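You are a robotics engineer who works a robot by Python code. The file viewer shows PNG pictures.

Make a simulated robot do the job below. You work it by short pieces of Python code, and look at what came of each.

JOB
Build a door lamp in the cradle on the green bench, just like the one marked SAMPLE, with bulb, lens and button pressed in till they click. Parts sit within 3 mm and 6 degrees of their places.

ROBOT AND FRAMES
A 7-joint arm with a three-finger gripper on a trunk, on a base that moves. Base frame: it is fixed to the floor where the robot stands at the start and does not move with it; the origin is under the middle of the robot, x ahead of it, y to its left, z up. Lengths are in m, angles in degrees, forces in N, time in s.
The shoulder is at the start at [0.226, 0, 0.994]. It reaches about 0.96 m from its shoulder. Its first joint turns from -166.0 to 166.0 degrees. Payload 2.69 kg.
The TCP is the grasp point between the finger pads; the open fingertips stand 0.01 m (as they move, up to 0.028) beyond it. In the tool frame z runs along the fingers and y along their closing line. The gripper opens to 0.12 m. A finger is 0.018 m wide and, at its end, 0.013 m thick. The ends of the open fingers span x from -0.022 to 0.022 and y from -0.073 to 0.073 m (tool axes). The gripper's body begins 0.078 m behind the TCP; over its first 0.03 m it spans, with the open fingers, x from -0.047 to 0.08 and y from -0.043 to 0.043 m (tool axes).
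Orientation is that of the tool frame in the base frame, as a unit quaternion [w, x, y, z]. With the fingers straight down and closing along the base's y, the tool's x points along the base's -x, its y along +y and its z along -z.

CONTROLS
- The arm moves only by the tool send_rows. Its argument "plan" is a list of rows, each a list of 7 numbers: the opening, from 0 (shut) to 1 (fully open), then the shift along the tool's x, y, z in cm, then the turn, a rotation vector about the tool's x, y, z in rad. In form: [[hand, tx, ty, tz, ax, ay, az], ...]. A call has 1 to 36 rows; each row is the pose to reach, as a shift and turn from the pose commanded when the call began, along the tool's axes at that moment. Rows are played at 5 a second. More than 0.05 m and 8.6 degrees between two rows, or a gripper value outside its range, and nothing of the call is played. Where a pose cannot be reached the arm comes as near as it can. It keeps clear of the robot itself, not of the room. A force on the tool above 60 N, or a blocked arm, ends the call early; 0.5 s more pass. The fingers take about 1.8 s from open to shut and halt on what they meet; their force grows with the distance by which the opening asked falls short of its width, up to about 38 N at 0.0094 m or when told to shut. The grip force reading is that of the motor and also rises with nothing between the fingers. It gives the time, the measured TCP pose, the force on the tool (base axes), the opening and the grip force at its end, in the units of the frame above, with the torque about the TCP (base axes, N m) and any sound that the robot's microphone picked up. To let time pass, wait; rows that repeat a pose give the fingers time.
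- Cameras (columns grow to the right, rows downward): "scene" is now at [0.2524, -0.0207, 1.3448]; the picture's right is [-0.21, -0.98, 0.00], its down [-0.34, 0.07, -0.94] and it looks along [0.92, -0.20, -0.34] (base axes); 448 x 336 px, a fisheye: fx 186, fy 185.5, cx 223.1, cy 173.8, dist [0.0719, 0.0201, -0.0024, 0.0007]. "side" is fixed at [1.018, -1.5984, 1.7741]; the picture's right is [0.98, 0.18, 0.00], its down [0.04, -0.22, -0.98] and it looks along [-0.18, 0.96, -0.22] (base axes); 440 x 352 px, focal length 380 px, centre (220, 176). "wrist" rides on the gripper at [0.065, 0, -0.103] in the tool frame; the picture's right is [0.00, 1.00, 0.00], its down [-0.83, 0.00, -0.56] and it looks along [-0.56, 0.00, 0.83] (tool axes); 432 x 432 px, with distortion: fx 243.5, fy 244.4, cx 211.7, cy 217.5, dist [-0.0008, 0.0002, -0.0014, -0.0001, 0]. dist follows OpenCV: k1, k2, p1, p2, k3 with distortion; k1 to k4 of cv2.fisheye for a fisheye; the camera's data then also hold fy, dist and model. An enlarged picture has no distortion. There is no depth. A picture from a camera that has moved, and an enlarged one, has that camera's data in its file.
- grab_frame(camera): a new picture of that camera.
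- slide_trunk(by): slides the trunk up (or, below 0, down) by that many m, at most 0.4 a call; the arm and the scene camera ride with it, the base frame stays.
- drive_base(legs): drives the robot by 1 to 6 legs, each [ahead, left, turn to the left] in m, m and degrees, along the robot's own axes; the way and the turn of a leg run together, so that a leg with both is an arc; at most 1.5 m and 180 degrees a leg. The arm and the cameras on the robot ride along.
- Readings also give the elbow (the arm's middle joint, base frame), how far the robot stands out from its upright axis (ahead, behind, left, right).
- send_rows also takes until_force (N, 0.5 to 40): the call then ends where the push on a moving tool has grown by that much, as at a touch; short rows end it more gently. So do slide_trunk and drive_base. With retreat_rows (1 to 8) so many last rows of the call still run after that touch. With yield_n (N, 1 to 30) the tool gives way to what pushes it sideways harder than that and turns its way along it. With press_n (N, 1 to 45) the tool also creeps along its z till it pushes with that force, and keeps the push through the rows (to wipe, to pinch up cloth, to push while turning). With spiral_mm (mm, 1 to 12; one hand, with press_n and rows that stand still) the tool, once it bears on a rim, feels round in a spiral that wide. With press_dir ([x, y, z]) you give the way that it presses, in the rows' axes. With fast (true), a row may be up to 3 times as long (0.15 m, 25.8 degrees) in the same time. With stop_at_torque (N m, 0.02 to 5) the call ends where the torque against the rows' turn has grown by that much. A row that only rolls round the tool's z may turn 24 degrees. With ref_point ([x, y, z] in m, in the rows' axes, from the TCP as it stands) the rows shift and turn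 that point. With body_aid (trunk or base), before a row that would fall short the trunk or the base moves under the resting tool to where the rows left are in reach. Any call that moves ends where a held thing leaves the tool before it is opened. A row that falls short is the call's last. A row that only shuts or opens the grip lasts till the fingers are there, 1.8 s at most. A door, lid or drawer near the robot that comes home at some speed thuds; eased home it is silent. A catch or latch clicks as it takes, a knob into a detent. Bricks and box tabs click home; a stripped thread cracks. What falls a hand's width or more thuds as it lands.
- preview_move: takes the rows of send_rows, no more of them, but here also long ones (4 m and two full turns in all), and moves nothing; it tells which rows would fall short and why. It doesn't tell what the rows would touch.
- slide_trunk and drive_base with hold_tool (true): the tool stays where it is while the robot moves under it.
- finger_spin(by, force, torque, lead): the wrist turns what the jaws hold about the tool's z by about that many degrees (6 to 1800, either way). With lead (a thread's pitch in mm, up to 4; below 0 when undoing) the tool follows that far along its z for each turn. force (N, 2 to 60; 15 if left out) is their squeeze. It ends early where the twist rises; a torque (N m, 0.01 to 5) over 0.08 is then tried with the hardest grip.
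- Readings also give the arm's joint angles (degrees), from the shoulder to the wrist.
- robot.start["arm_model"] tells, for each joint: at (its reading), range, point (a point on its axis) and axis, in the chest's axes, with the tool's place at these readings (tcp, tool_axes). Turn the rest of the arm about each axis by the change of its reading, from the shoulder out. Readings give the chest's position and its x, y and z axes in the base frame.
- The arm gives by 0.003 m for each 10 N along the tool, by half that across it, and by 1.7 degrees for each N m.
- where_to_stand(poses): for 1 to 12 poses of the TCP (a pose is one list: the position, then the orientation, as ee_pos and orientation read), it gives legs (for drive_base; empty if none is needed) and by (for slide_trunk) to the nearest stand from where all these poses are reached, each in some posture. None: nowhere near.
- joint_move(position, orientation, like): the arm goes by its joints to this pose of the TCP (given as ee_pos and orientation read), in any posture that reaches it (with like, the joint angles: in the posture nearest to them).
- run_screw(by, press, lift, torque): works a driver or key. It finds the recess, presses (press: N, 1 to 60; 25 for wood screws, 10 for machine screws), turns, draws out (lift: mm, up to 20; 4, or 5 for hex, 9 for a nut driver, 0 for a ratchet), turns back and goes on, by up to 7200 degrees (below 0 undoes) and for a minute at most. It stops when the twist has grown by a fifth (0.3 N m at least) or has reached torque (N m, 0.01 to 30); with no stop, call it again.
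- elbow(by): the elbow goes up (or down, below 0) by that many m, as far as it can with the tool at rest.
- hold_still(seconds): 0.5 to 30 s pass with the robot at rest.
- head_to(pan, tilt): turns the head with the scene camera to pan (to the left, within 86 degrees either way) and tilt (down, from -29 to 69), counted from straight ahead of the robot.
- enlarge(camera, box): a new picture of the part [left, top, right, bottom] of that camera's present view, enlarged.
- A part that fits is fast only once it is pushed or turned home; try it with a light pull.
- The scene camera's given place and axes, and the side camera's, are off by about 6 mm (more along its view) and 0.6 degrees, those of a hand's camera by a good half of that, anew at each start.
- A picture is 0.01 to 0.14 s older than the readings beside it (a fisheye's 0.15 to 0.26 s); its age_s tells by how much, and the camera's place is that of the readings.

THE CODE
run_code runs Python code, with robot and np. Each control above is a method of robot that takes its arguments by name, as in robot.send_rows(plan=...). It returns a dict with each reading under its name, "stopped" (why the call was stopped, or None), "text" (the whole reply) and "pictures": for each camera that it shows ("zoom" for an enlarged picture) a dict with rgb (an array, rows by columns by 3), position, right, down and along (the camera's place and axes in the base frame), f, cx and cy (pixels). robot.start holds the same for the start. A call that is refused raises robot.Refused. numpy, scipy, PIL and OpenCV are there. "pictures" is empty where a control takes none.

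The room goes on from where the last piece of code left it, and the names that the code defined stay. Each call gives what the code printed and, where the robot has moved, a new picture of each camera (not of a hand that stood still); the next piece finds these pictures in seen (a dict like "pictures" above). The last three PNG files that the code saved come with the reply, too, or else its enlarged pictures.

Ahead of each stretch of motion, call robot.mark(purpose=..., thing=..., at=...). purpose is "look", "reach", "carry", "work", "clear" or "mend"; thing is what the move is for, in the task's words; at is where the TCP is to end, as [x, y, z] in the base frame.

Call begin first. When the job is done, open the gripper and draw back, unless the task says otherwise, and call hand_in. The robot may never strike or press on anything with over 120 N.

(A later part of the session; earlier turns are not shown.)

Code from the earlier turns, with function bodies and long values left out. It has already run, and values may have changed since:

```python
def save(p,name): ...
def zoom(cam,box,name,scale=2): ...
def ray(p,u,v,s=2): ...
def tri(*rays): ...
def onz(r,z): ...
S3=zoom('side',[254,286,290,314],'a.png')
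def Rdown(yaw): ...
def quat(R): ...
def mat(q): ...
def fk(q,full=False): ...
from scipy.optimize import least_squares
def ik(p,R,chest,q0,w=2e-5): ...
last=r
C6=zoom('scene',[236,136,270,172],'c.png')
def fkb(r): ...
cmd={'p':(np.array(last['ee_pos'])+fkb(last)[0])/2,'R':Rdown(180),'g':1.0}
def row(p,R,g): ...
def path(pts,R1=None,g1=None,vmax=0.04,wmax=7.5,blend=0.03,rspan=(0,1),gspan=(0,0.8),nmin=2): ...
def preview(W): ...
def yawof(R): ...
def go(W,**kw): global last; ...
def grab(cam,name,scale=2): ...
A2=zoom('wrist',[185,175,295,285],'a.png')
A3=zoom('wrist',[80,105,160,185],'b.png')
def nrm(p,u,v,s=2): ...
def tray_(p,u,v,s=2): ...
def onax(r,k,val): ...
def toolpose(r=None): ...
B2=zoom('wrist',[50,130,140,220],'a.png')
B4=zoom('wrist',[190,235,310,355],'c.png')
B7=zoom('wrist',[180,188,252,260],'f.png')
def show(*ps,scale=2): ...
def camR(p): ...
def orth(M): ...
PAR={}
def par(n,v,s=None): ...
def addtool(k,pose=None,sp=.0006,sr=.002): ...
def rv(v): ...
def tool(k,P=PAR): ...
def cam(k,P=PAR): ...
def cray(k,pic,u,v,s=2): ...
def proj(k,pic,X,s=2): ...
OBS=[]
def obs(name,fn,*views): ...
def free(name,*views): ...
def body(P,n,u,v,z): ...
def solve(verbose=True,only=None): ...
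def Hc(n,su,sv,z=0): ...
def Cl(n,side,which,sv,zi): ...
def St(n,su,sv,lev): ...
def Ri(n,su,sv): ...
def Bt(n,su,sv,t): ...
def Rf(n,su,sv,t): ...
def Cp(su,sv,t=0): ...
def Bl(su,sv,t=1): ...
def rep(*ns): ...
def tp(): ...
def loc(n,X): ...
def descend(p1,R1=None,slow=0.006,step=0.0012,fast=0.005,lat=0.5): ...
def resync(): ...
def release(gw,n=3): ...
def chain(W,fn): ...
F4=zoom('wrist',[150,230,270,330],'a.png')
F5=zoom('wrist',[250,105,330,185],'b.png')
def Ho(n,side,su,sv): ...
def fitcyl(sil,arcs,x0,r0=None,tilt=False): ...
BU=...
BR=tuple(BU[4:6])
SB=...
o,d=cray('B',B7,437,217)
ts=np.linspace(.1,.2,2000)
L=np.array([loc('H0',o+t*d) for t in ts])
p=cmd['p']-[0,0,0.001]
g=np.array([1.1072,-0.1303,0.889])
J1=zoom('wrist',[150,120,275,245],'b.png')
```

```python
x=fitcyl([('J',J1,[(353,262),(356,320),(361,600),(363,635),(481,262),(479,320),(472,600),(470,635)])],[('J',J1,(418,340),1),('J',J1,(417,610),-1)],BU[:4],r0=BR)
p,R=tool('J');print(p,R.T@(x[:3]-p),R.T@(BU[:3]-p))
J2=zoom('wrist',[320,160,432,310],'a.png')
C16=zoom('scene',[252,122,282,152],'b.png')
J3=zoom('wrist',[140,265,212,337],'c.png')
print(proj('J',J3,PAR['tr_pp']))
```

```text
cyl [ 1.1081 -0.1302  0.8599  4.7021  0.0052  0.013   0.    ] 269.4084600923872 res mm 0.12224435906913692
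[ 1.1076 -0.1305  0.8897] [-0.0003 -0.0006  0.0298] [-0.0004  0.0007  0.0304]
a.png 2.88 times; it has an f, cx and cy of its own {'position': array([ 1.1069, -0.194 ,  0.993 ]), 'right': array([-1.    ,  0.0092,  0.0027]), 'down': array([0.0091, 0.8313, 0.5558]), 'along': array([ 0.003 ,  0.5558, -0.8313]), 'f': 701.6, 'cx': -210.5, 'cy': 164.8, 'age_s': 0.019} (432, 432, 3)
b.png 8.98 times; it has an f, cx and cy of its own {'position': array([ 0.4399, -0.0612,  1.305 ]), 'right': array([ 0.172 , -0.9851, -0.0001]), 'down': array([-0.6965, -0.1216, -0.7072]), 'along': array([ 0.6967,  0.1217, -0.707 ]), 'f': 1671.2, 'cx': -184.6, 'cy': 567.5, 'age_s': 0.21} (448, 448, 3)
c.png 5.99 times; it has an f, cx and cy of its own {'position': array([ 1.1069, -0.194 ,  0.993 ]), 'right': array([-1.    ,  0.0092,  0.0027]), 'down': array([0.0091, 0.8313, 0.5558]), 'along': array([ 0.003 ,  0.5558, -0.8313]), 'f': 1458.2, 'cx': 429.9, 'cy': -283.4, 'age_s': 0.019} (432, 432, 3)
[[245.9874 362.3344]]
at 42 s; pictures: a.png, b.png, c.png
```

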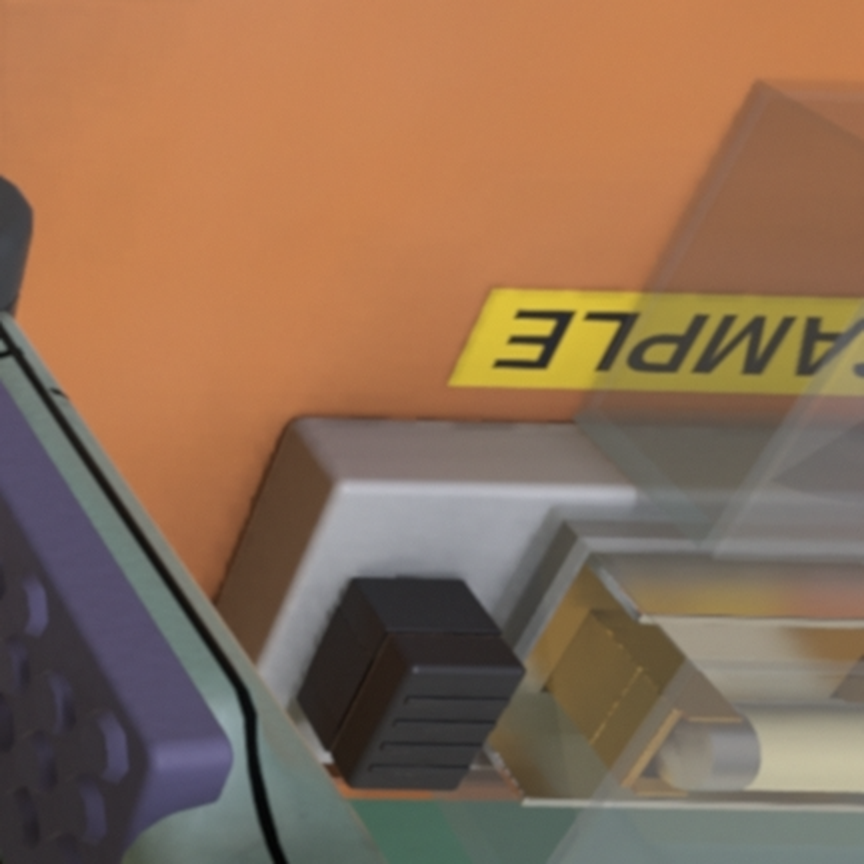

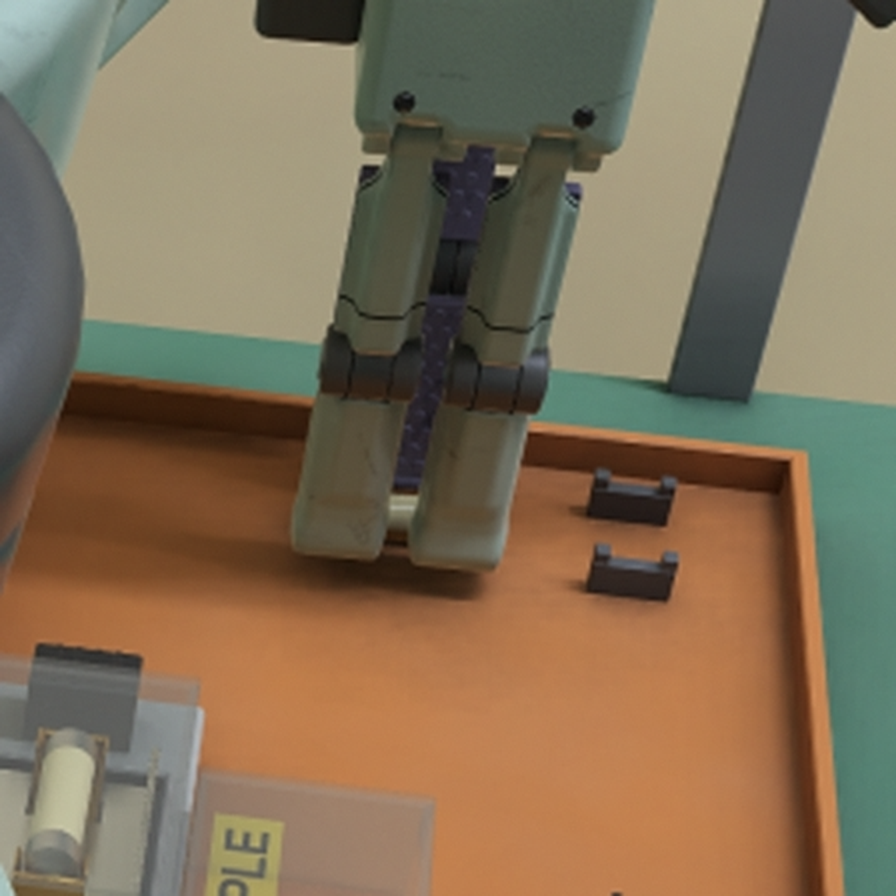

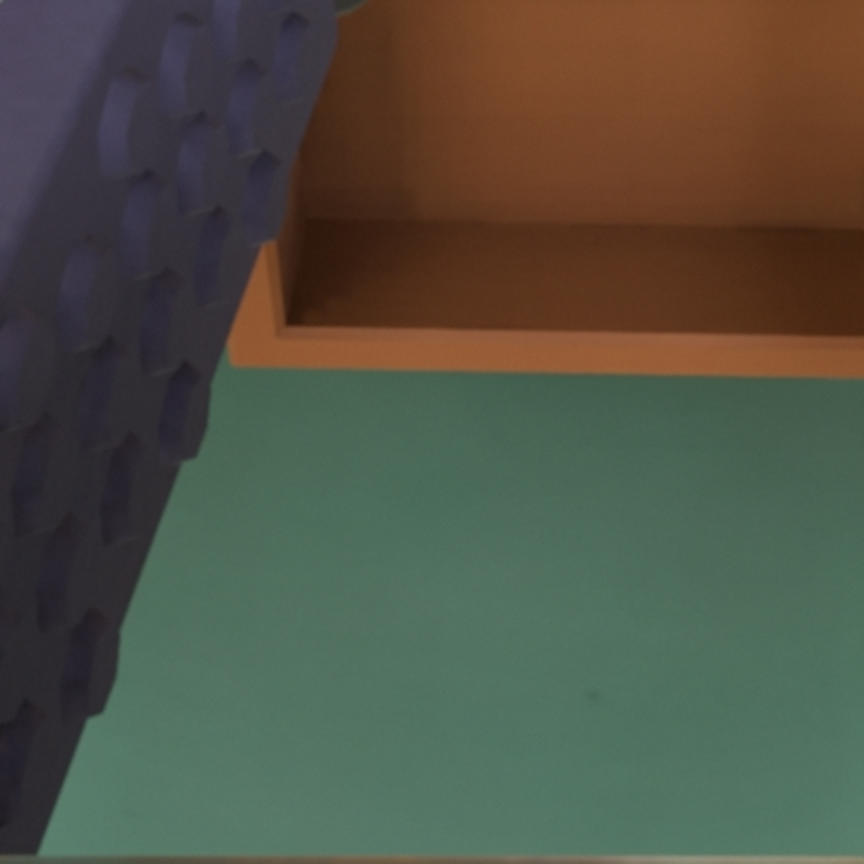

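```python
R=cmd['R'];p0=cmd['p'].copy();p=p0+R@np.array([-0.0003,-0.0006,0.0066])
robot.mark(purpose='reach',thing='bulb',at=list(map(float,p)))
r=go([(p0+(p-p0)*f,R,g/0.12) for f,g in [(0.5,0.02),(0.9,0.0155),(1,0.0122),(1,0.0065),(1,0.0065)]])
addtool('K',tp())
K1=zoom('wrist',[150,120,275,245],'a.png')
S16=zoom('side',[290,298,316,319],'b.png')
```

```text
time: 44.0 | ee_pos: [1.1082, -0.1296, 0.8837] | orientation: [-0.001, -0.703, 0.711, -0.001] | ft_force: [0.2, -0.2, 1.7] | mean force: [0.05, 1.05, 1.87] | ft_torque: [0.0, 0.0, 0.01] | gripper_width: 0.0102 | grip_force: 13.1 | joint angles: [-17.2, 103.1, 95.3, 42.9, 77.2, 96.1, 64.9]
  ['mean force: [0.05, 1.05, 1.87]', 'elbow: [0.7693, -0.0056, 1.0729]', "joints allow a turn about the tool's z of: [100.0, -240.0]", 'chest position: [0.326, -0.0755, 0.9945]'] stopped: None
  cmd [ 1.1078 -0.13    0.8824] 269.3 fk [ 1.1084 -0.1293  0.8829] 269.33 [-0.0014  0.0006 -1.    ] meas yaw 269.35 [-0.     -0.0028 -1.    ]
a.png 3.45 times; it has an f, cx and cy of its own {'position': array([ 1.1076, -0.194 ,  0.9868]), 'right': array([-1.    ,  0.0081,  0.0023]), 'down': array([0.0082, 0.8307, 0.5566]), 'along': array([ 0.0026,  0.5566, -0.8308]), 'f': 841.0, 'cx': 213.0, 'cy': 336.0, 'age_s': 0.039} (432, 432, 3)
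b.png 16.00 times; it has an f, cx and cy of its own {'position': array([ 1.018 , -1.5984,  1.7741]), 'right': array([0.9832, 0.1824, 0.    ]), 'down': array([ 0.0401, -0.2161, -0.9755]), 'along': array([-0.1779,  0.9592, -0.2198]), 'f': 6073.7, 'cx': -1108.0, 'cy': -1944.0, 'age_s': 0.041} (352, 440, 3)
at 44 s; pictures: scene, wrist, side, a.png, b.png
```

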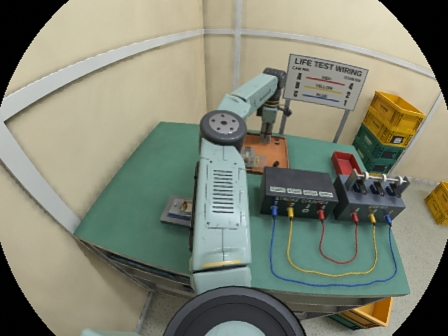

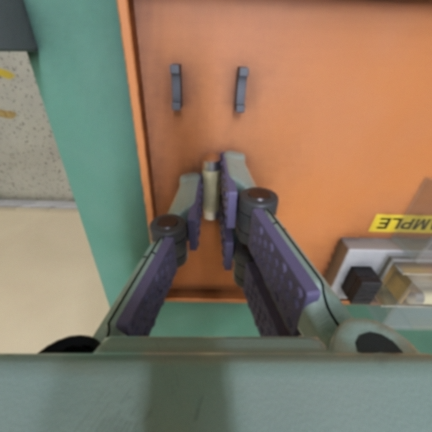

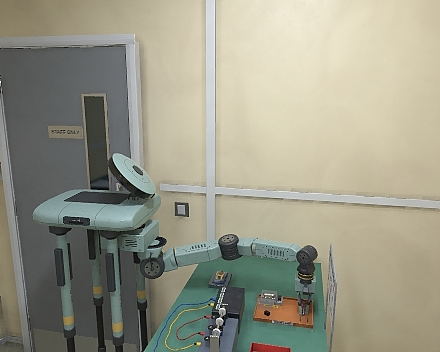

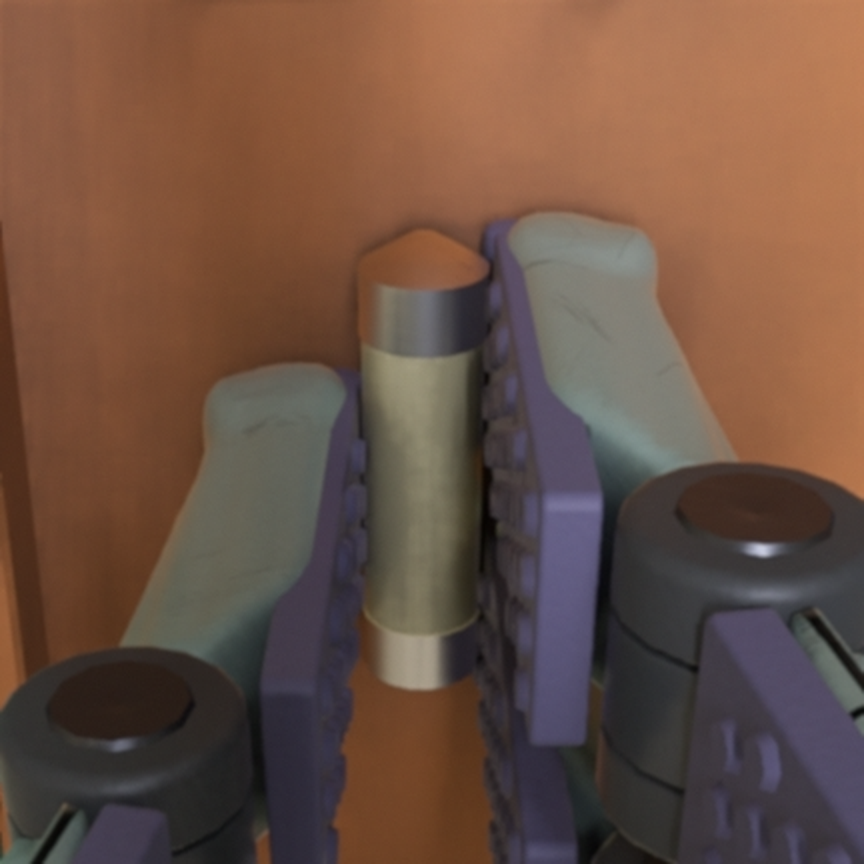

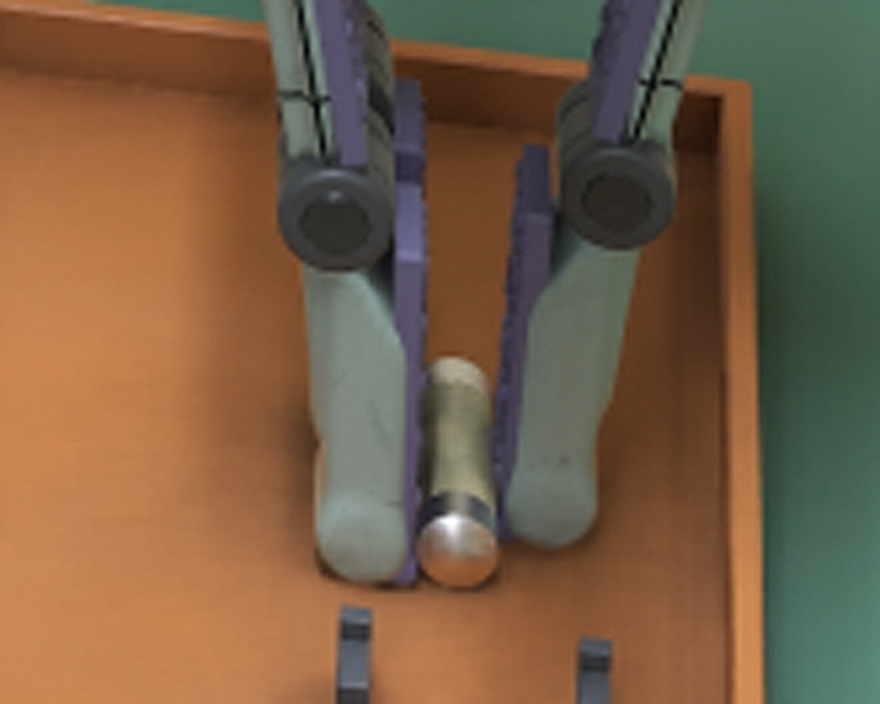

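```python
x=fitcyl([('K',K1,[(356,272),(359,335),(362,622),(364,660),(490,272),(487,335),(479,622),(477,660)])],[('K',K1,(423,357),1),('K',K1,(421,636),-1)],BU[:4],r0=BR)
p,R=tool('K');relB=R.T@(x[:3]-p);print(relB)
p=cmd['p'].copy();h=body(PAR,'H4',PAR['clip'][0]-relB[0],-relB[1],0)+[0.0006,-0.0008,0];h[2]=0.938
robot.mark(purpose='carry',thing='bulb',at=list(map(float,h)))
r=go(path([[p[0],p[1],0.99],[h[0]+0.03,h[1]-0.015,1.005],h],Rdown(269.15),blend=0.06))
addtool('L',tp(),sp=0.0015)
L1=zoom('wrist',[130,85,295,250],'a.png')
S17=zoom('side',[206,260,238,286],'b.png')
C17=zoom('scene',[172,186,212,224],'c.png')
```

```text
cyl [ 1.1084 -0.1305  0.8603  4.6998  0.0052  0.013   0.    ] 269.2789401837532 res mm 0.10710109086474376
[ 0.0011 -0.0002  0.0232]
time: 48.2 | ee_pos: [0.7131, 0.0654, 0.9377] | orientation: [-0.001, -0.703, 0.711, -0.001] | ft_force: [-1.2, -0.3, -0.3] | ft_torque: [0.0, 0.0, 0.01] | gripper_width: 0.0102 | grip_force: 12.7 | joint angles: [-95.5, 105.0, 64.4, 130.0, 61.8, 99.0, 50.6]
  ['elbow: [0.4228, 0.2679, 1.1009]', "joints allow a turn about the tool's z of: [130.0, -30.0]", 'chest position: [0.3261, -0.0758, 0.9938]'] stopped: None
  cmd [0.7138 0.0653 0.938 ] 269.15 fk [0.7143 0.0659 0.9379] 269.25 [-0.0027  0.0016 -1.    ] meas yaw 269.35 [-0.     -0.0028 -1.    ]
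a.png 2.62 times; it has an f, cx and cy of its own {'position': array([0.7147, 0.0014, 1.0422]), 'right': array([-1.    ,  0.0081,  0.0016]), 'down': array([0.0076, 0.831 , 0.5561]), 'along': array([ 0.0031,  0.5561, -0.8311]), 'f': 637.2, 'cx': 213.8, 'cy': 345.8, 'age_s': 0.016} (432, 432, 3)
b.png 13.54 times; it has an f, cx and cy of its own {'position': array([ 1.018 , -1.5984,  1.7741]), 'right': array([0.9832, 0.1824, 0.    ]), 'down': array([ 0.0401, -0.2161, -0.9755]), 'along': array([-0.1779,  0.9592, -0.2198]), 'f': 5139.3, 'cx': 192.9, 'cy': -1137.2, 'age_s': 0.017} (352, 440, 3)
c.png 8.98 times; it has an f, cx and cy of its own {'position': array([ 0.4398, -0.0612,  1.3044]), 'right': array([ 0.172 , -0.9851,  0.    ]), 'down': array([-0.6965, -0.1216, -0.7072]), 'along': array([ 0.6967,  0.1217, -0.707 ]), 'f': 1671.2, 'cx': 512.7, 'cy': -66.1, 'age_s': 0.206} (448, 448, 3)
at 48 s; pictures: scene, wrist, side, a.png, b.png, c.png
```

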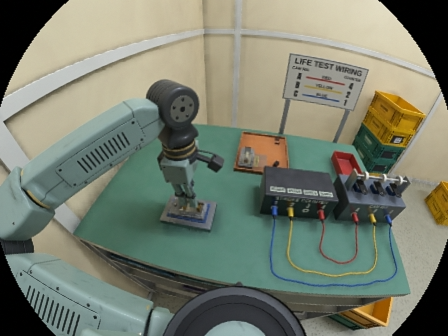

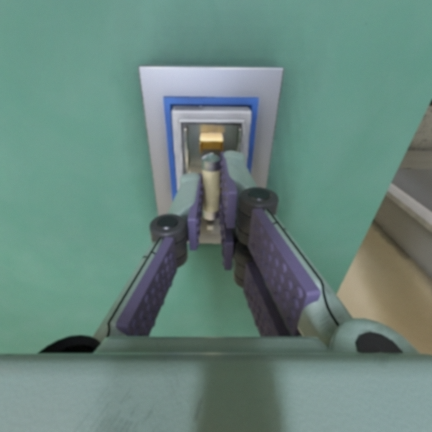

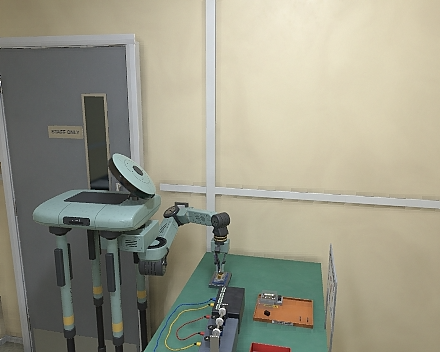

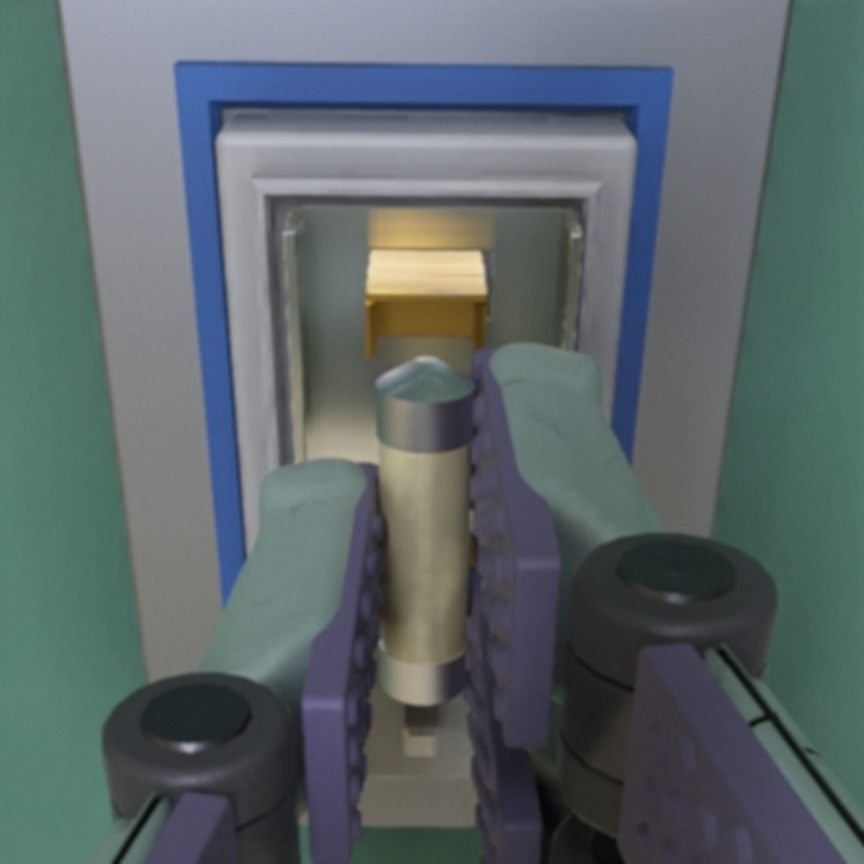

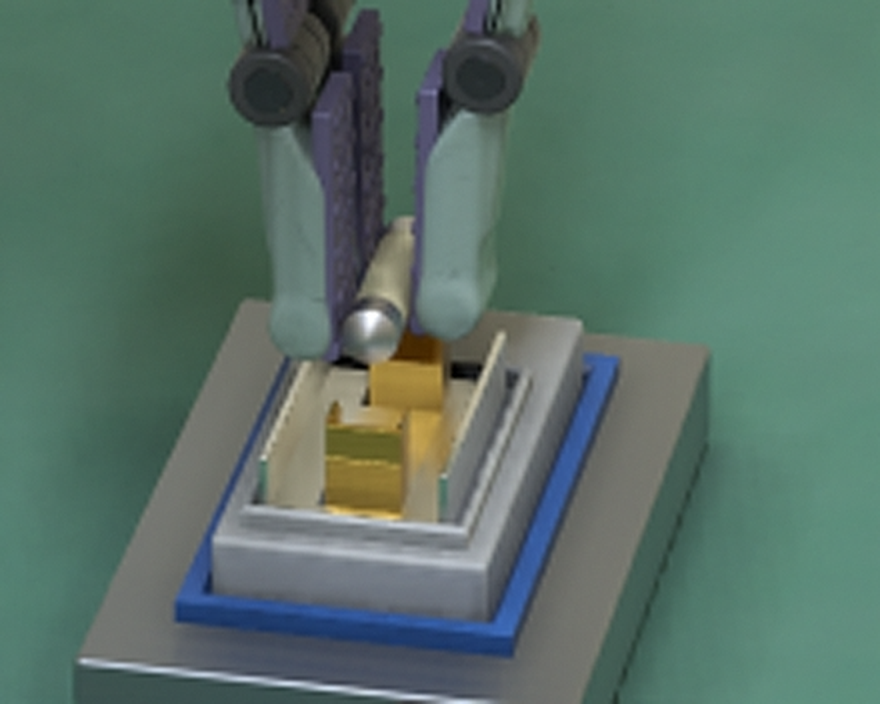

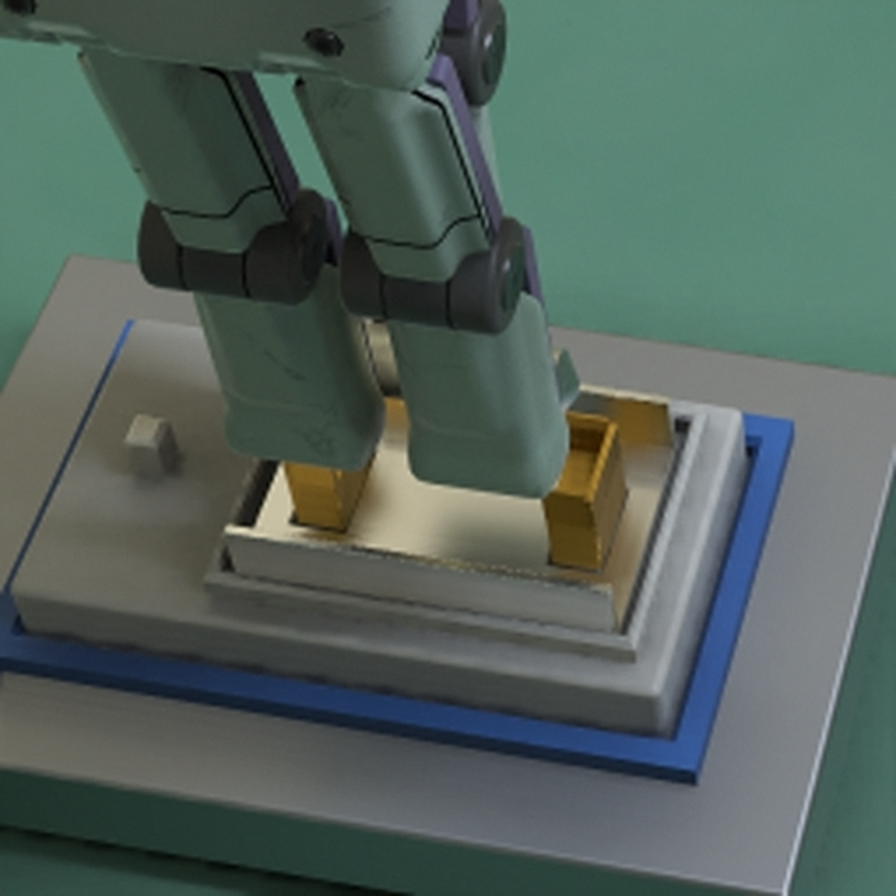

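```python
obs('bl',Bl(1,-1),('L',L1,(174,62)));obs('bl',Bl(1,1),('L',L1,(673,68)))
obs('hc',Hc('H4',1,-1),('L',L1,(216,138),3));obs('hc',Hc('H4',1,1),('L',L1,(637,142),3))
for args,uv in [((1,1,-1,5),(365,292)),((1,1,1,5),(488,293)),((1,2,-1,4),(366,357))]: obs('clip',Cl('H4',*args),('L',L1,uv))
obs('rim',Ri('H4',1,-1),('L',L1,(252,179)));obs('rim',Ri('H4',1,1),('L',L1,(602,183)))
obs('stem',St('H4',1,-1,1),('L',L1,(404,733)));obs('stem',St('H4',1,1,1),('L',L1,(438,733)))
solve(only=['t_L'],verbose=False)
def resid(k):
    for o in OBS:
        if o[2]==k: print(o[0],o[4],(proj(k,o[3],o[1](PAR))[0]-o[4]).round(1),end='; ')
    print()
resid('L')
p,R=tool('L');print(p,yawof(R),R[:,2],loc('H4',p+R@relB)-[PAR['clip'][0],0,0])
x=fitcyl([('L',L1,[(375,390),(377,438),(475,390),(472,438),(379,648),(467,648)])],[('L',L1,(424,454),1),('L',L1,(423,665),-1)],np.r_[p+R@relB,4.7],r0=BR);print(loc('H4',x[:3])-[PAR['clip'][0],0,0],R.T@(x[:3]-p))
```

```text
rms 0.6216369510552511
bl (174, 62) [-3.1 -0.1]; bl (673, 68) [3.7 0.5]; hc (216, 138) [-0.4 -1.6]; hc (637, 142) [ 0.7 -1.4]; clip (365, 292) [ 0. -0.]; clip (488, 293) [-0.6  0.1]; clip (366, 357) [-0.1  1.5]; rim (252, 179) [0.5 1.7]; rim (602, 183) [-1.5  1.1]; stem (404, 733) [ 0.7 -2.6]; stem (438, 733) [ 1.1 -2.4]; 
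[0.7133 0.0666 0.9358] 269.3479389390869 [-0.0015 -0.0019 -1.    ] [-0.0005 -0.      0.032 ]
cyl [ 0.7135  0.0659  0.912   4.6993  0.0052  0.013  -0.    ] 269.2507688912921 res mm 0.11628455917613197
[-0.0009 -0.0001  0.0314] [ 0.0007 -0.0002  0.0238]
at 48 s; pictures: none, as the robot has not moved
```

```python
p0=cmd['p'].copy();zL=fkb(last)[0][2]
robot.mark(purpose='carry',thing='bulb',at=[float(p0[0]),float(p0[1]-0.0007),0.927])
r=go(descend(p0+[0,-0.0007,-0.016],slow=0.008,step=0.0011,lat=0.25),until_force=3)
addtool('M',tp(),sp=0.0015);print('went down',zL-fkb(last)[0][2])
M1=zoom('wrist',[150,115,275,240],'a.png')
S18=zoom('side',[206,260,238,286],'b.png')
```

```text
time: 50.3 | ee_pos: [0.7144, 0.0644, 0.9287] | orientation: [-0.002, -0.703, 0.711, 0.0] | ft_force: [0.4, -0.1, 1.0] | ft_torque: [-0.04, -0.02, -0.01] | gripper_width: 0.0102 | grip_force: 13.4 | joint angles: [-95.4, 104.4, 65.6, 130.9, 62.9, 98.2, 50.2]
  ['elbow: [0.4256, 0.2715, 1.1002]', "joints allow a turn about the tool's z of: [130.0, -40.0]", 'chest position: [0.3261, -0.0758, 0.9938]', "stopped in row 8: the force on the tool changed by as much as was asked; the commanded pose now lies on the row's line, as far along as the tool got"] stopped: stopped in row 8: the force on the tool changed by as much as was asked; the commanded pose now lies on the row's line, as far along as the tool got
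  cmd [0.7138 0.0646 0.922 ] 269.15 fk [0.7145 0.0645 0.9281] 269.23 [-0.0031  0.001  -1.    ] meas yaw 269.35 [-0.0028 -0.0028 -1.    ]
went down 0.009789276131541791
a.png 3.45 times; it has an f, cx and cy of its own {'position': array([0.7139, 0.0014, 1.0323]), 'right': array([-1.    ,  0.0078,  0.0026]), 'down': array([0.0079, 0.8312, 0.5561]), 'along': array([ 0.0021,  0.5561, -0.8312]), 'f': 841.0, 'cx': 213.0, 'cy': 353.2, 'age_s': 0.037} (432, 432, 3)
b.png 13.54 times; it has an f, cx and cy of its own {'position': array([ 1.018 , -1.5984,  1.7741]), 'right': array([0.9832, 0.1824, 0.    ]), 'down': array([ 0.0401, -0.2161, -0.9755]), 'along': array([-0.1779,  0.9592, -0.2198]), 'f': 5139.3, 'cx': 192.9, 'cy': -1137.2, 'age_s': 0.038} (352, 440, 3)
at 50 s; pictures: scene, wrist, side, a.png, b.png
```

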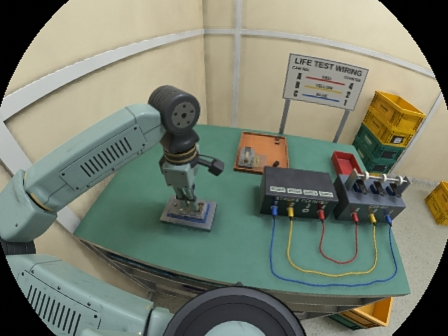

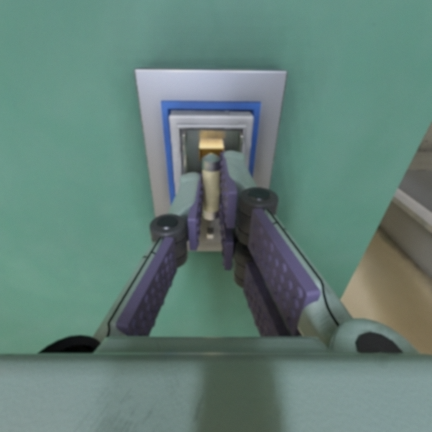

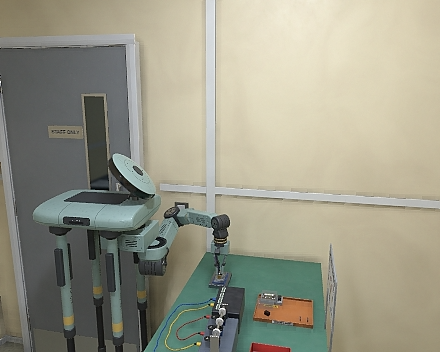

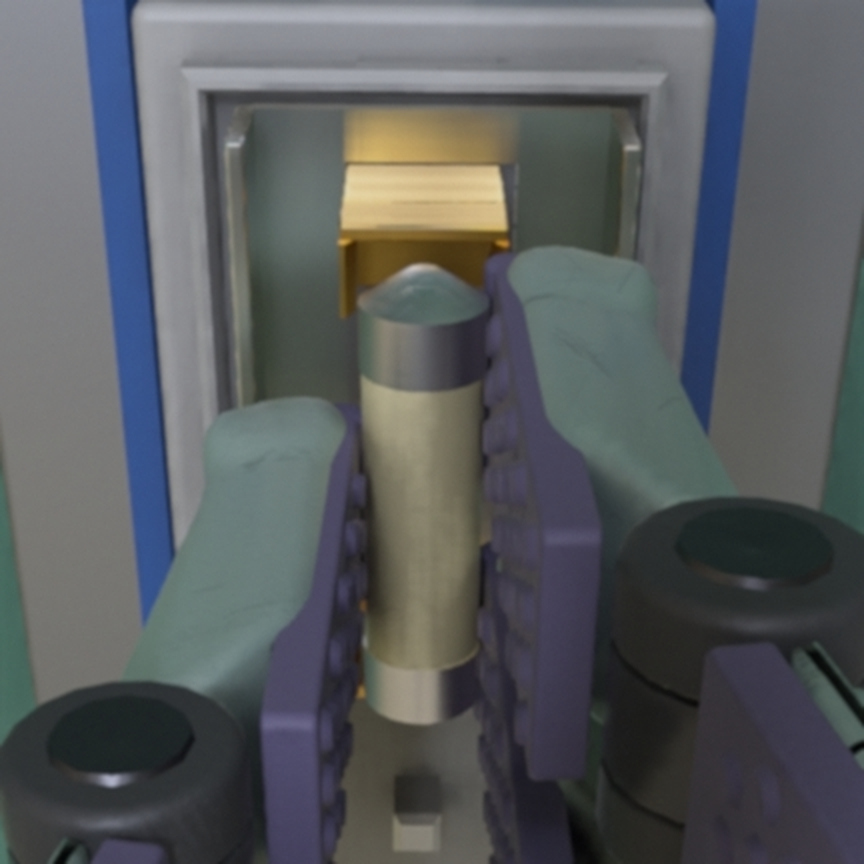

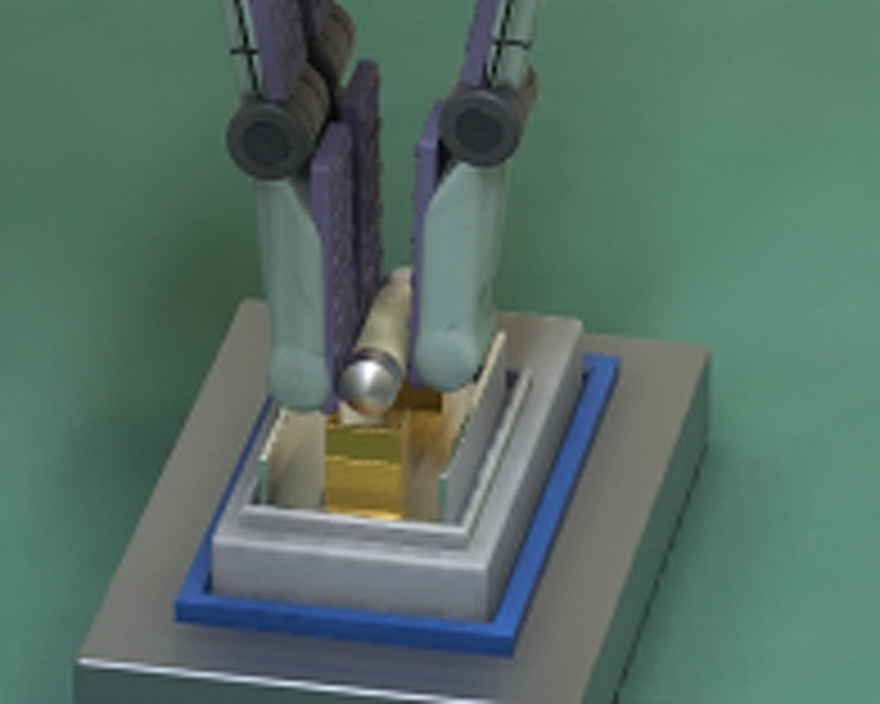

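```python
obs('hc',Hc('H4',1,-1),('M',M1,(130,10),4));obs('hc',Hc('H4',1,1),('M',M1,(716,16),4))
for args,uv in [((1,1,-1,5),(339,229)),((1,1,1,5),(510,230)),((1,2,-1,4),(340,318))]: obs('clip',Cl('H4',*args),('M',M1,uv))
obs('rim',Ri('H4',1,-1),('M',M1,(181,68)));obs('rim',Ri('H4',1,1),('M',M1,(667,73)))
obs('stem',St('H4',1,-1,1),('M',M1,(393,812)));obs('stem',St('H4',1,1,1),('M',M1,(441,812)))
solve(only=['t_M'],verbose=False);resid('M')
p,R=tool('M');print(p,yawof(R),R[:,2],loc('H4',p+R@relB)-[PAR['clip'][0],0,0])
print('tip in tool',onax(cray('T',M1,424,262),2,relB[2]+0.0007)-relB)
```

```text
rms 0.6250248051850734
hc (130, 10) [ 2.1 -1.3]; hc (716, 16) [-0.1 -1.8]; clip (339, 229) [-0.  -2.4]; clip (510, 230) [-1.5 -2. ]; clip (340, 318) [ 0.3 -0.6]; rim (181, 68) [2.1 2.1]; rim (667, 73) [-2.5  1.5]; stem (393, 812) [1.3 1.3]; stem (441, 812) [0.3 1.6]; 
[0.7133 0.0654 0.9269] 269.3482126036092 [-0.0032  0.0011 -1.    ] [0.0007 0.     0.0231]
tip in tool [0.0212 0.0001 0.0007]
at 50 s; pictures: none, as the robot has not moved
```

```python
cmd['p'][2]=0.928
p=cmd['p']+[0,0.0004,-0.0008]
robot.mark(purpose='carry',thing='bulb',at=list(map(float,p)))
r=go([(p,cmd['R'],cmd['g']),(p,cmd['R'],0.0135/0.12),(p,cmd['R'],0.0135/0.12)])
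addtool('N',tp(),sp=0.0015)
N1=zoom('wrist',[150,115,275,240],'a.png')
S19=zoom('side',[206,260,238,286],'b.png')
```

```text
time: 50.9 | ee_pos: [0.7148, 0.0645, 0.9282] | orientation: [-0.002, -0.703, 0.711, 0.0] | ft_force: [0.0, -0.2, -0.2] | mean force: [0.21, 0.04, 0.66] | ft_torque: [0.01, -0.02, -0.01] | gripper_width: 0.0137 | grip_force: 0.0 | joint angles: [-95.4, 104.3, 65.7, 130.9, 63.0, 98.2, 50.2]
  ['mean force: [0.21, 0.04, 0.66]', 'elbow: [0.4225, 0.2701, 1.0965]', "joints allow a turn about the tool's z of: [130.0, -40.0]", 'chest position: [0.3261, -0.0758, 0.9938]'] stopped: None
  cmd [0.7138 0.065  0.9272] 269.15 fk [0.7146 0.0648 0.9274] 269.27 [-0.0035  0.0004 -1.    ] meas yaw 269.35 [-0.0028 -0.0028 -1.    ]
a.png 3.45 times; it has an f, cx and cy of its own {'position': array([0.714 , 0.0005, 1.0319]), 'right': array([-1.    ,  0.0089,  0.0036]), 'down': array([0.0094, 0.8311, 0.556 ]), 'along': array([ 0.0019,  0.556 , -0.8311]), 'f': 841.0, 'cx': 213.0, 'cy': 353.2, 'age_s': 0.022} (432, 432, 3)
b.png 13.54 times; it has an f, cx and cy of its own {'position': array([ 1.018 , -1.5984,  1.7741]), 'right': array([0.9832, 0.1824, 0.    ]), 'down': array([ 0.0401, -0.2161, -0.9755]), 'along': array([-0.1779,  0.9592, -0.2198]), 'f': 5139.3, 'cx': 192.9, 'cy': -1137.2, 'age_s': 0.023} (352, 440, 3)
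at 51 s; pictures: scene, wrist, side, a.png, b.png
```

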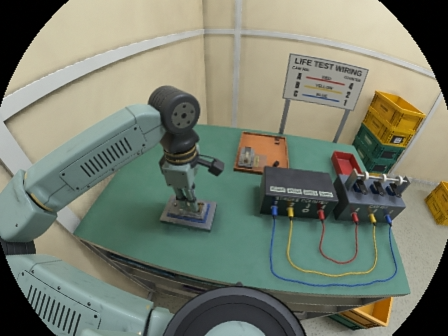

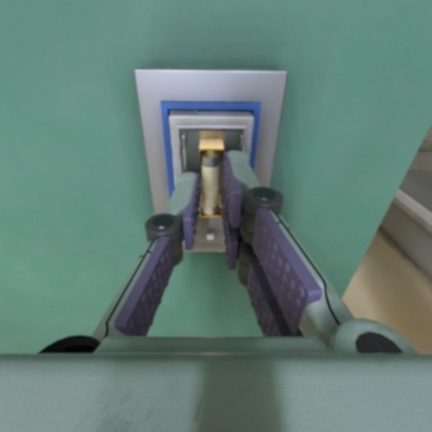

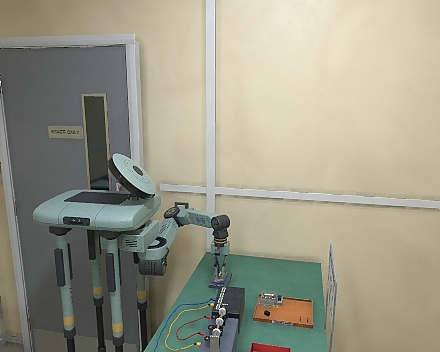

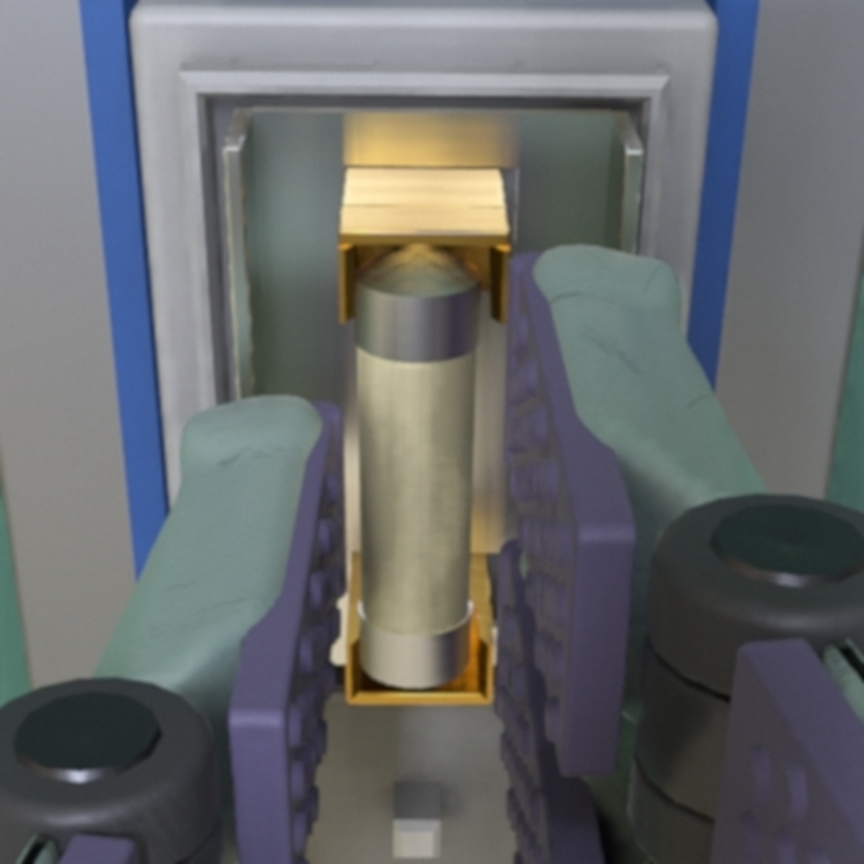

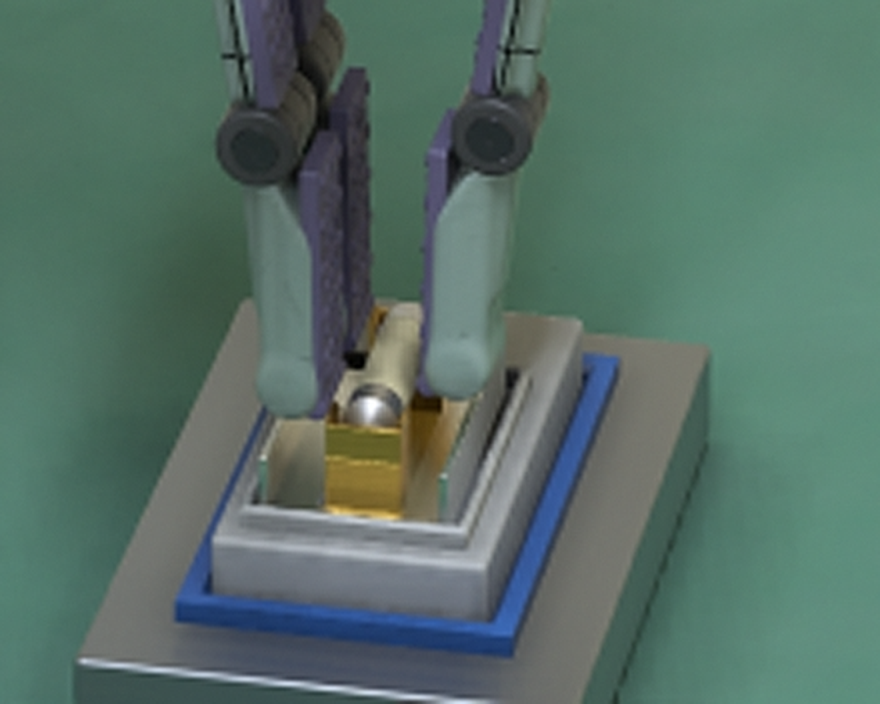

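```python
for args,uv in [((1,1,-1,5),(338,233)),((1,1,1,5),(510,234)),((1,2,-1,4),(339,323)),((1,2,1,4),(507,324)),((-1,1,-1,5),(347,704)),((-1,1,1,5),(491,704))]: obs('clip',Cl('H4',*args),('N',N1,uv))
obs('rim',Ri('H4',1,-1),('N',N1,(179,71)));obs('rim',Ri('H4',1,1),('N',N1,(668,76)))
obs('stem',St('H4',1,-1,1),('N',N1,(393,819)));obs('stem',St('H4',1,1,1),('N',N1,(441,819)))
solve(only=['t_N'],verbose=False)
x=fitcyl([('N',N1,[(354,285),(356,340),(358,612),(360,655),(479,285),(477,340),(472,612),(470,655)])],[('N',N1,(416,362),1),('N',N1,(415,633),-1)],[0.7135,0.065,0.897,4.7],r0=BR);print(loc('H4',x[:3])-[PAR['clip'][0],0,0])
p,R=tool('N');print('bulb top below tcp',p[2]-x[2]-0.0052)
p0=cmd['p'].copy();R=cmd['R'];zc=p0[2]+0.0258-(p[2]-x[2]-0.0052);print('contact at',zc)
robot.mark(purpose='work',thing='bulb',at=[float(p0[0]),float(p0[1]),float(zc-0.002)])
up=np.r_[p0[0]+0.0003,p0[1],zc+0.004]
r=go([((p0+up)/2,R,cmd['g']),(up,R,cmd['g']),(up,R,0.0)])
r=go(descend(np.r_[up[:2],zc-0.010],slow=0.014,step=0.0012),until_force=22)
N2=zoom('wrist',[150,115,275,240],'a.png')
S20=zoom('side',[206,260,238,286],'b.png')
```

```text
rms 0.6246508930571727
cyl [ 0.7138  0.0649  0.8955  4.7004  0.0052  0.013  -0.    ] 269.31255415802167 res mm 0.12212291094919422
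[ 0.0001 -0.0005  0.0149]
bulb top below tcp 0.024987359819214166
contact at 0.9280126401807859
time: 52.4 | ee_pos: [0.7143, 0.0667, 0.9336] | orientation: [-0.001, -0.703, 0.711, -0.001] | ft_force: [0.1, 0.5, 0.0] | ft_torque: [0.02, -0.04, 0.01] | gripper_width: 0.0 | grip_force: 22.5 | joint angles: [-95.4, 104.5, 65.1, 130.4, 62.5, 98.6, 50.5]
  ['elbow: [0.4257, 0.2693, 1.0997]', "joints allow a turn about the tool's z of: [130.0, -40.0]", 'chest position: [0.3261, -0.0758, 0.9938]'] stopped: None
  cmd [0.7141 0.065  0.932 ] 269.15 fk [0.715  0.0655 0.9323] 269.19 [-0.0024 -0.0007 -1.    ] meas yaw 269.35 [-0.     -0.0028 -1.    ]
time: 55.1 | ee_pos: [0.7142, 0.066, 0.9301] | orientation: [-0.001, -0.703, 0.711, -0.001] | ft_force: [0.1, 0.5, 3.5] | ft_torque: [-0.02, -0.02, -0.04] | gripper_width: 0.0 | grip_force: 32.5 | joint angles: [-95.5, 104.3, 65.3, 130.7, 62.9, 98.4, 50.4]
  ['elbow: [0.4275, 0.2707, 1.0971]', "joints allow a turn about the tool's z of: [130.0, -40.0]", 'chest position: [0.326, -0.0758, 0.9936]', 'heard: snap', "stopped in row 11: the force on the tool changed by as much as was asked; the commanded pose now lies on the row's line, as far along as the tool got"] stopped: stopped in row 11: the force on the tool changed by as much as was asked; the commanded pose now lies on the row's line, as far along as the tool got
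  cmd [0.7141 0.065  0.918 ] 269.15 fk [0.7148 0.0657 0.9298] 269.23 [ 0.0004  0.0006 -1.    ] meas yaw 269.35 [-0.     -0.0028 -1.    ]
a.png 3.45 times; it has an f, cx and cy of its own {'position': array([0.7147, 0.0013, 1.0341]), 'right': array([-1.    ,  0.0078,  0.0002]), 'down': array([0.0066, 0.8315, 0.5554]), 'along': array([ 0.0042,  0.5554, -0.8316]), 'f': 841.0, 'cx': 213.0, 'cy': 353.2, 'age_s': 0.038} (432, 432, 3)
b.png 13.54 times; it has an f, cx and cy of its own {'position': array([ 1.018 , -1.5984,  1.7741]), 'right': array([0.9832, 0.1824, 0.    ]), 'down': array([ 0.0401, -0.2161, -0.9755]), 'along': array([-0.1779,  0.9592, -0.2198]), 'f': 5139.3, 'cx': 192.9, 'cy': -1137.2, 'age_s': 0.039} (352, 440, 3)
at 55 s; pictures: scene, wrist, side, a.png, b.png
```

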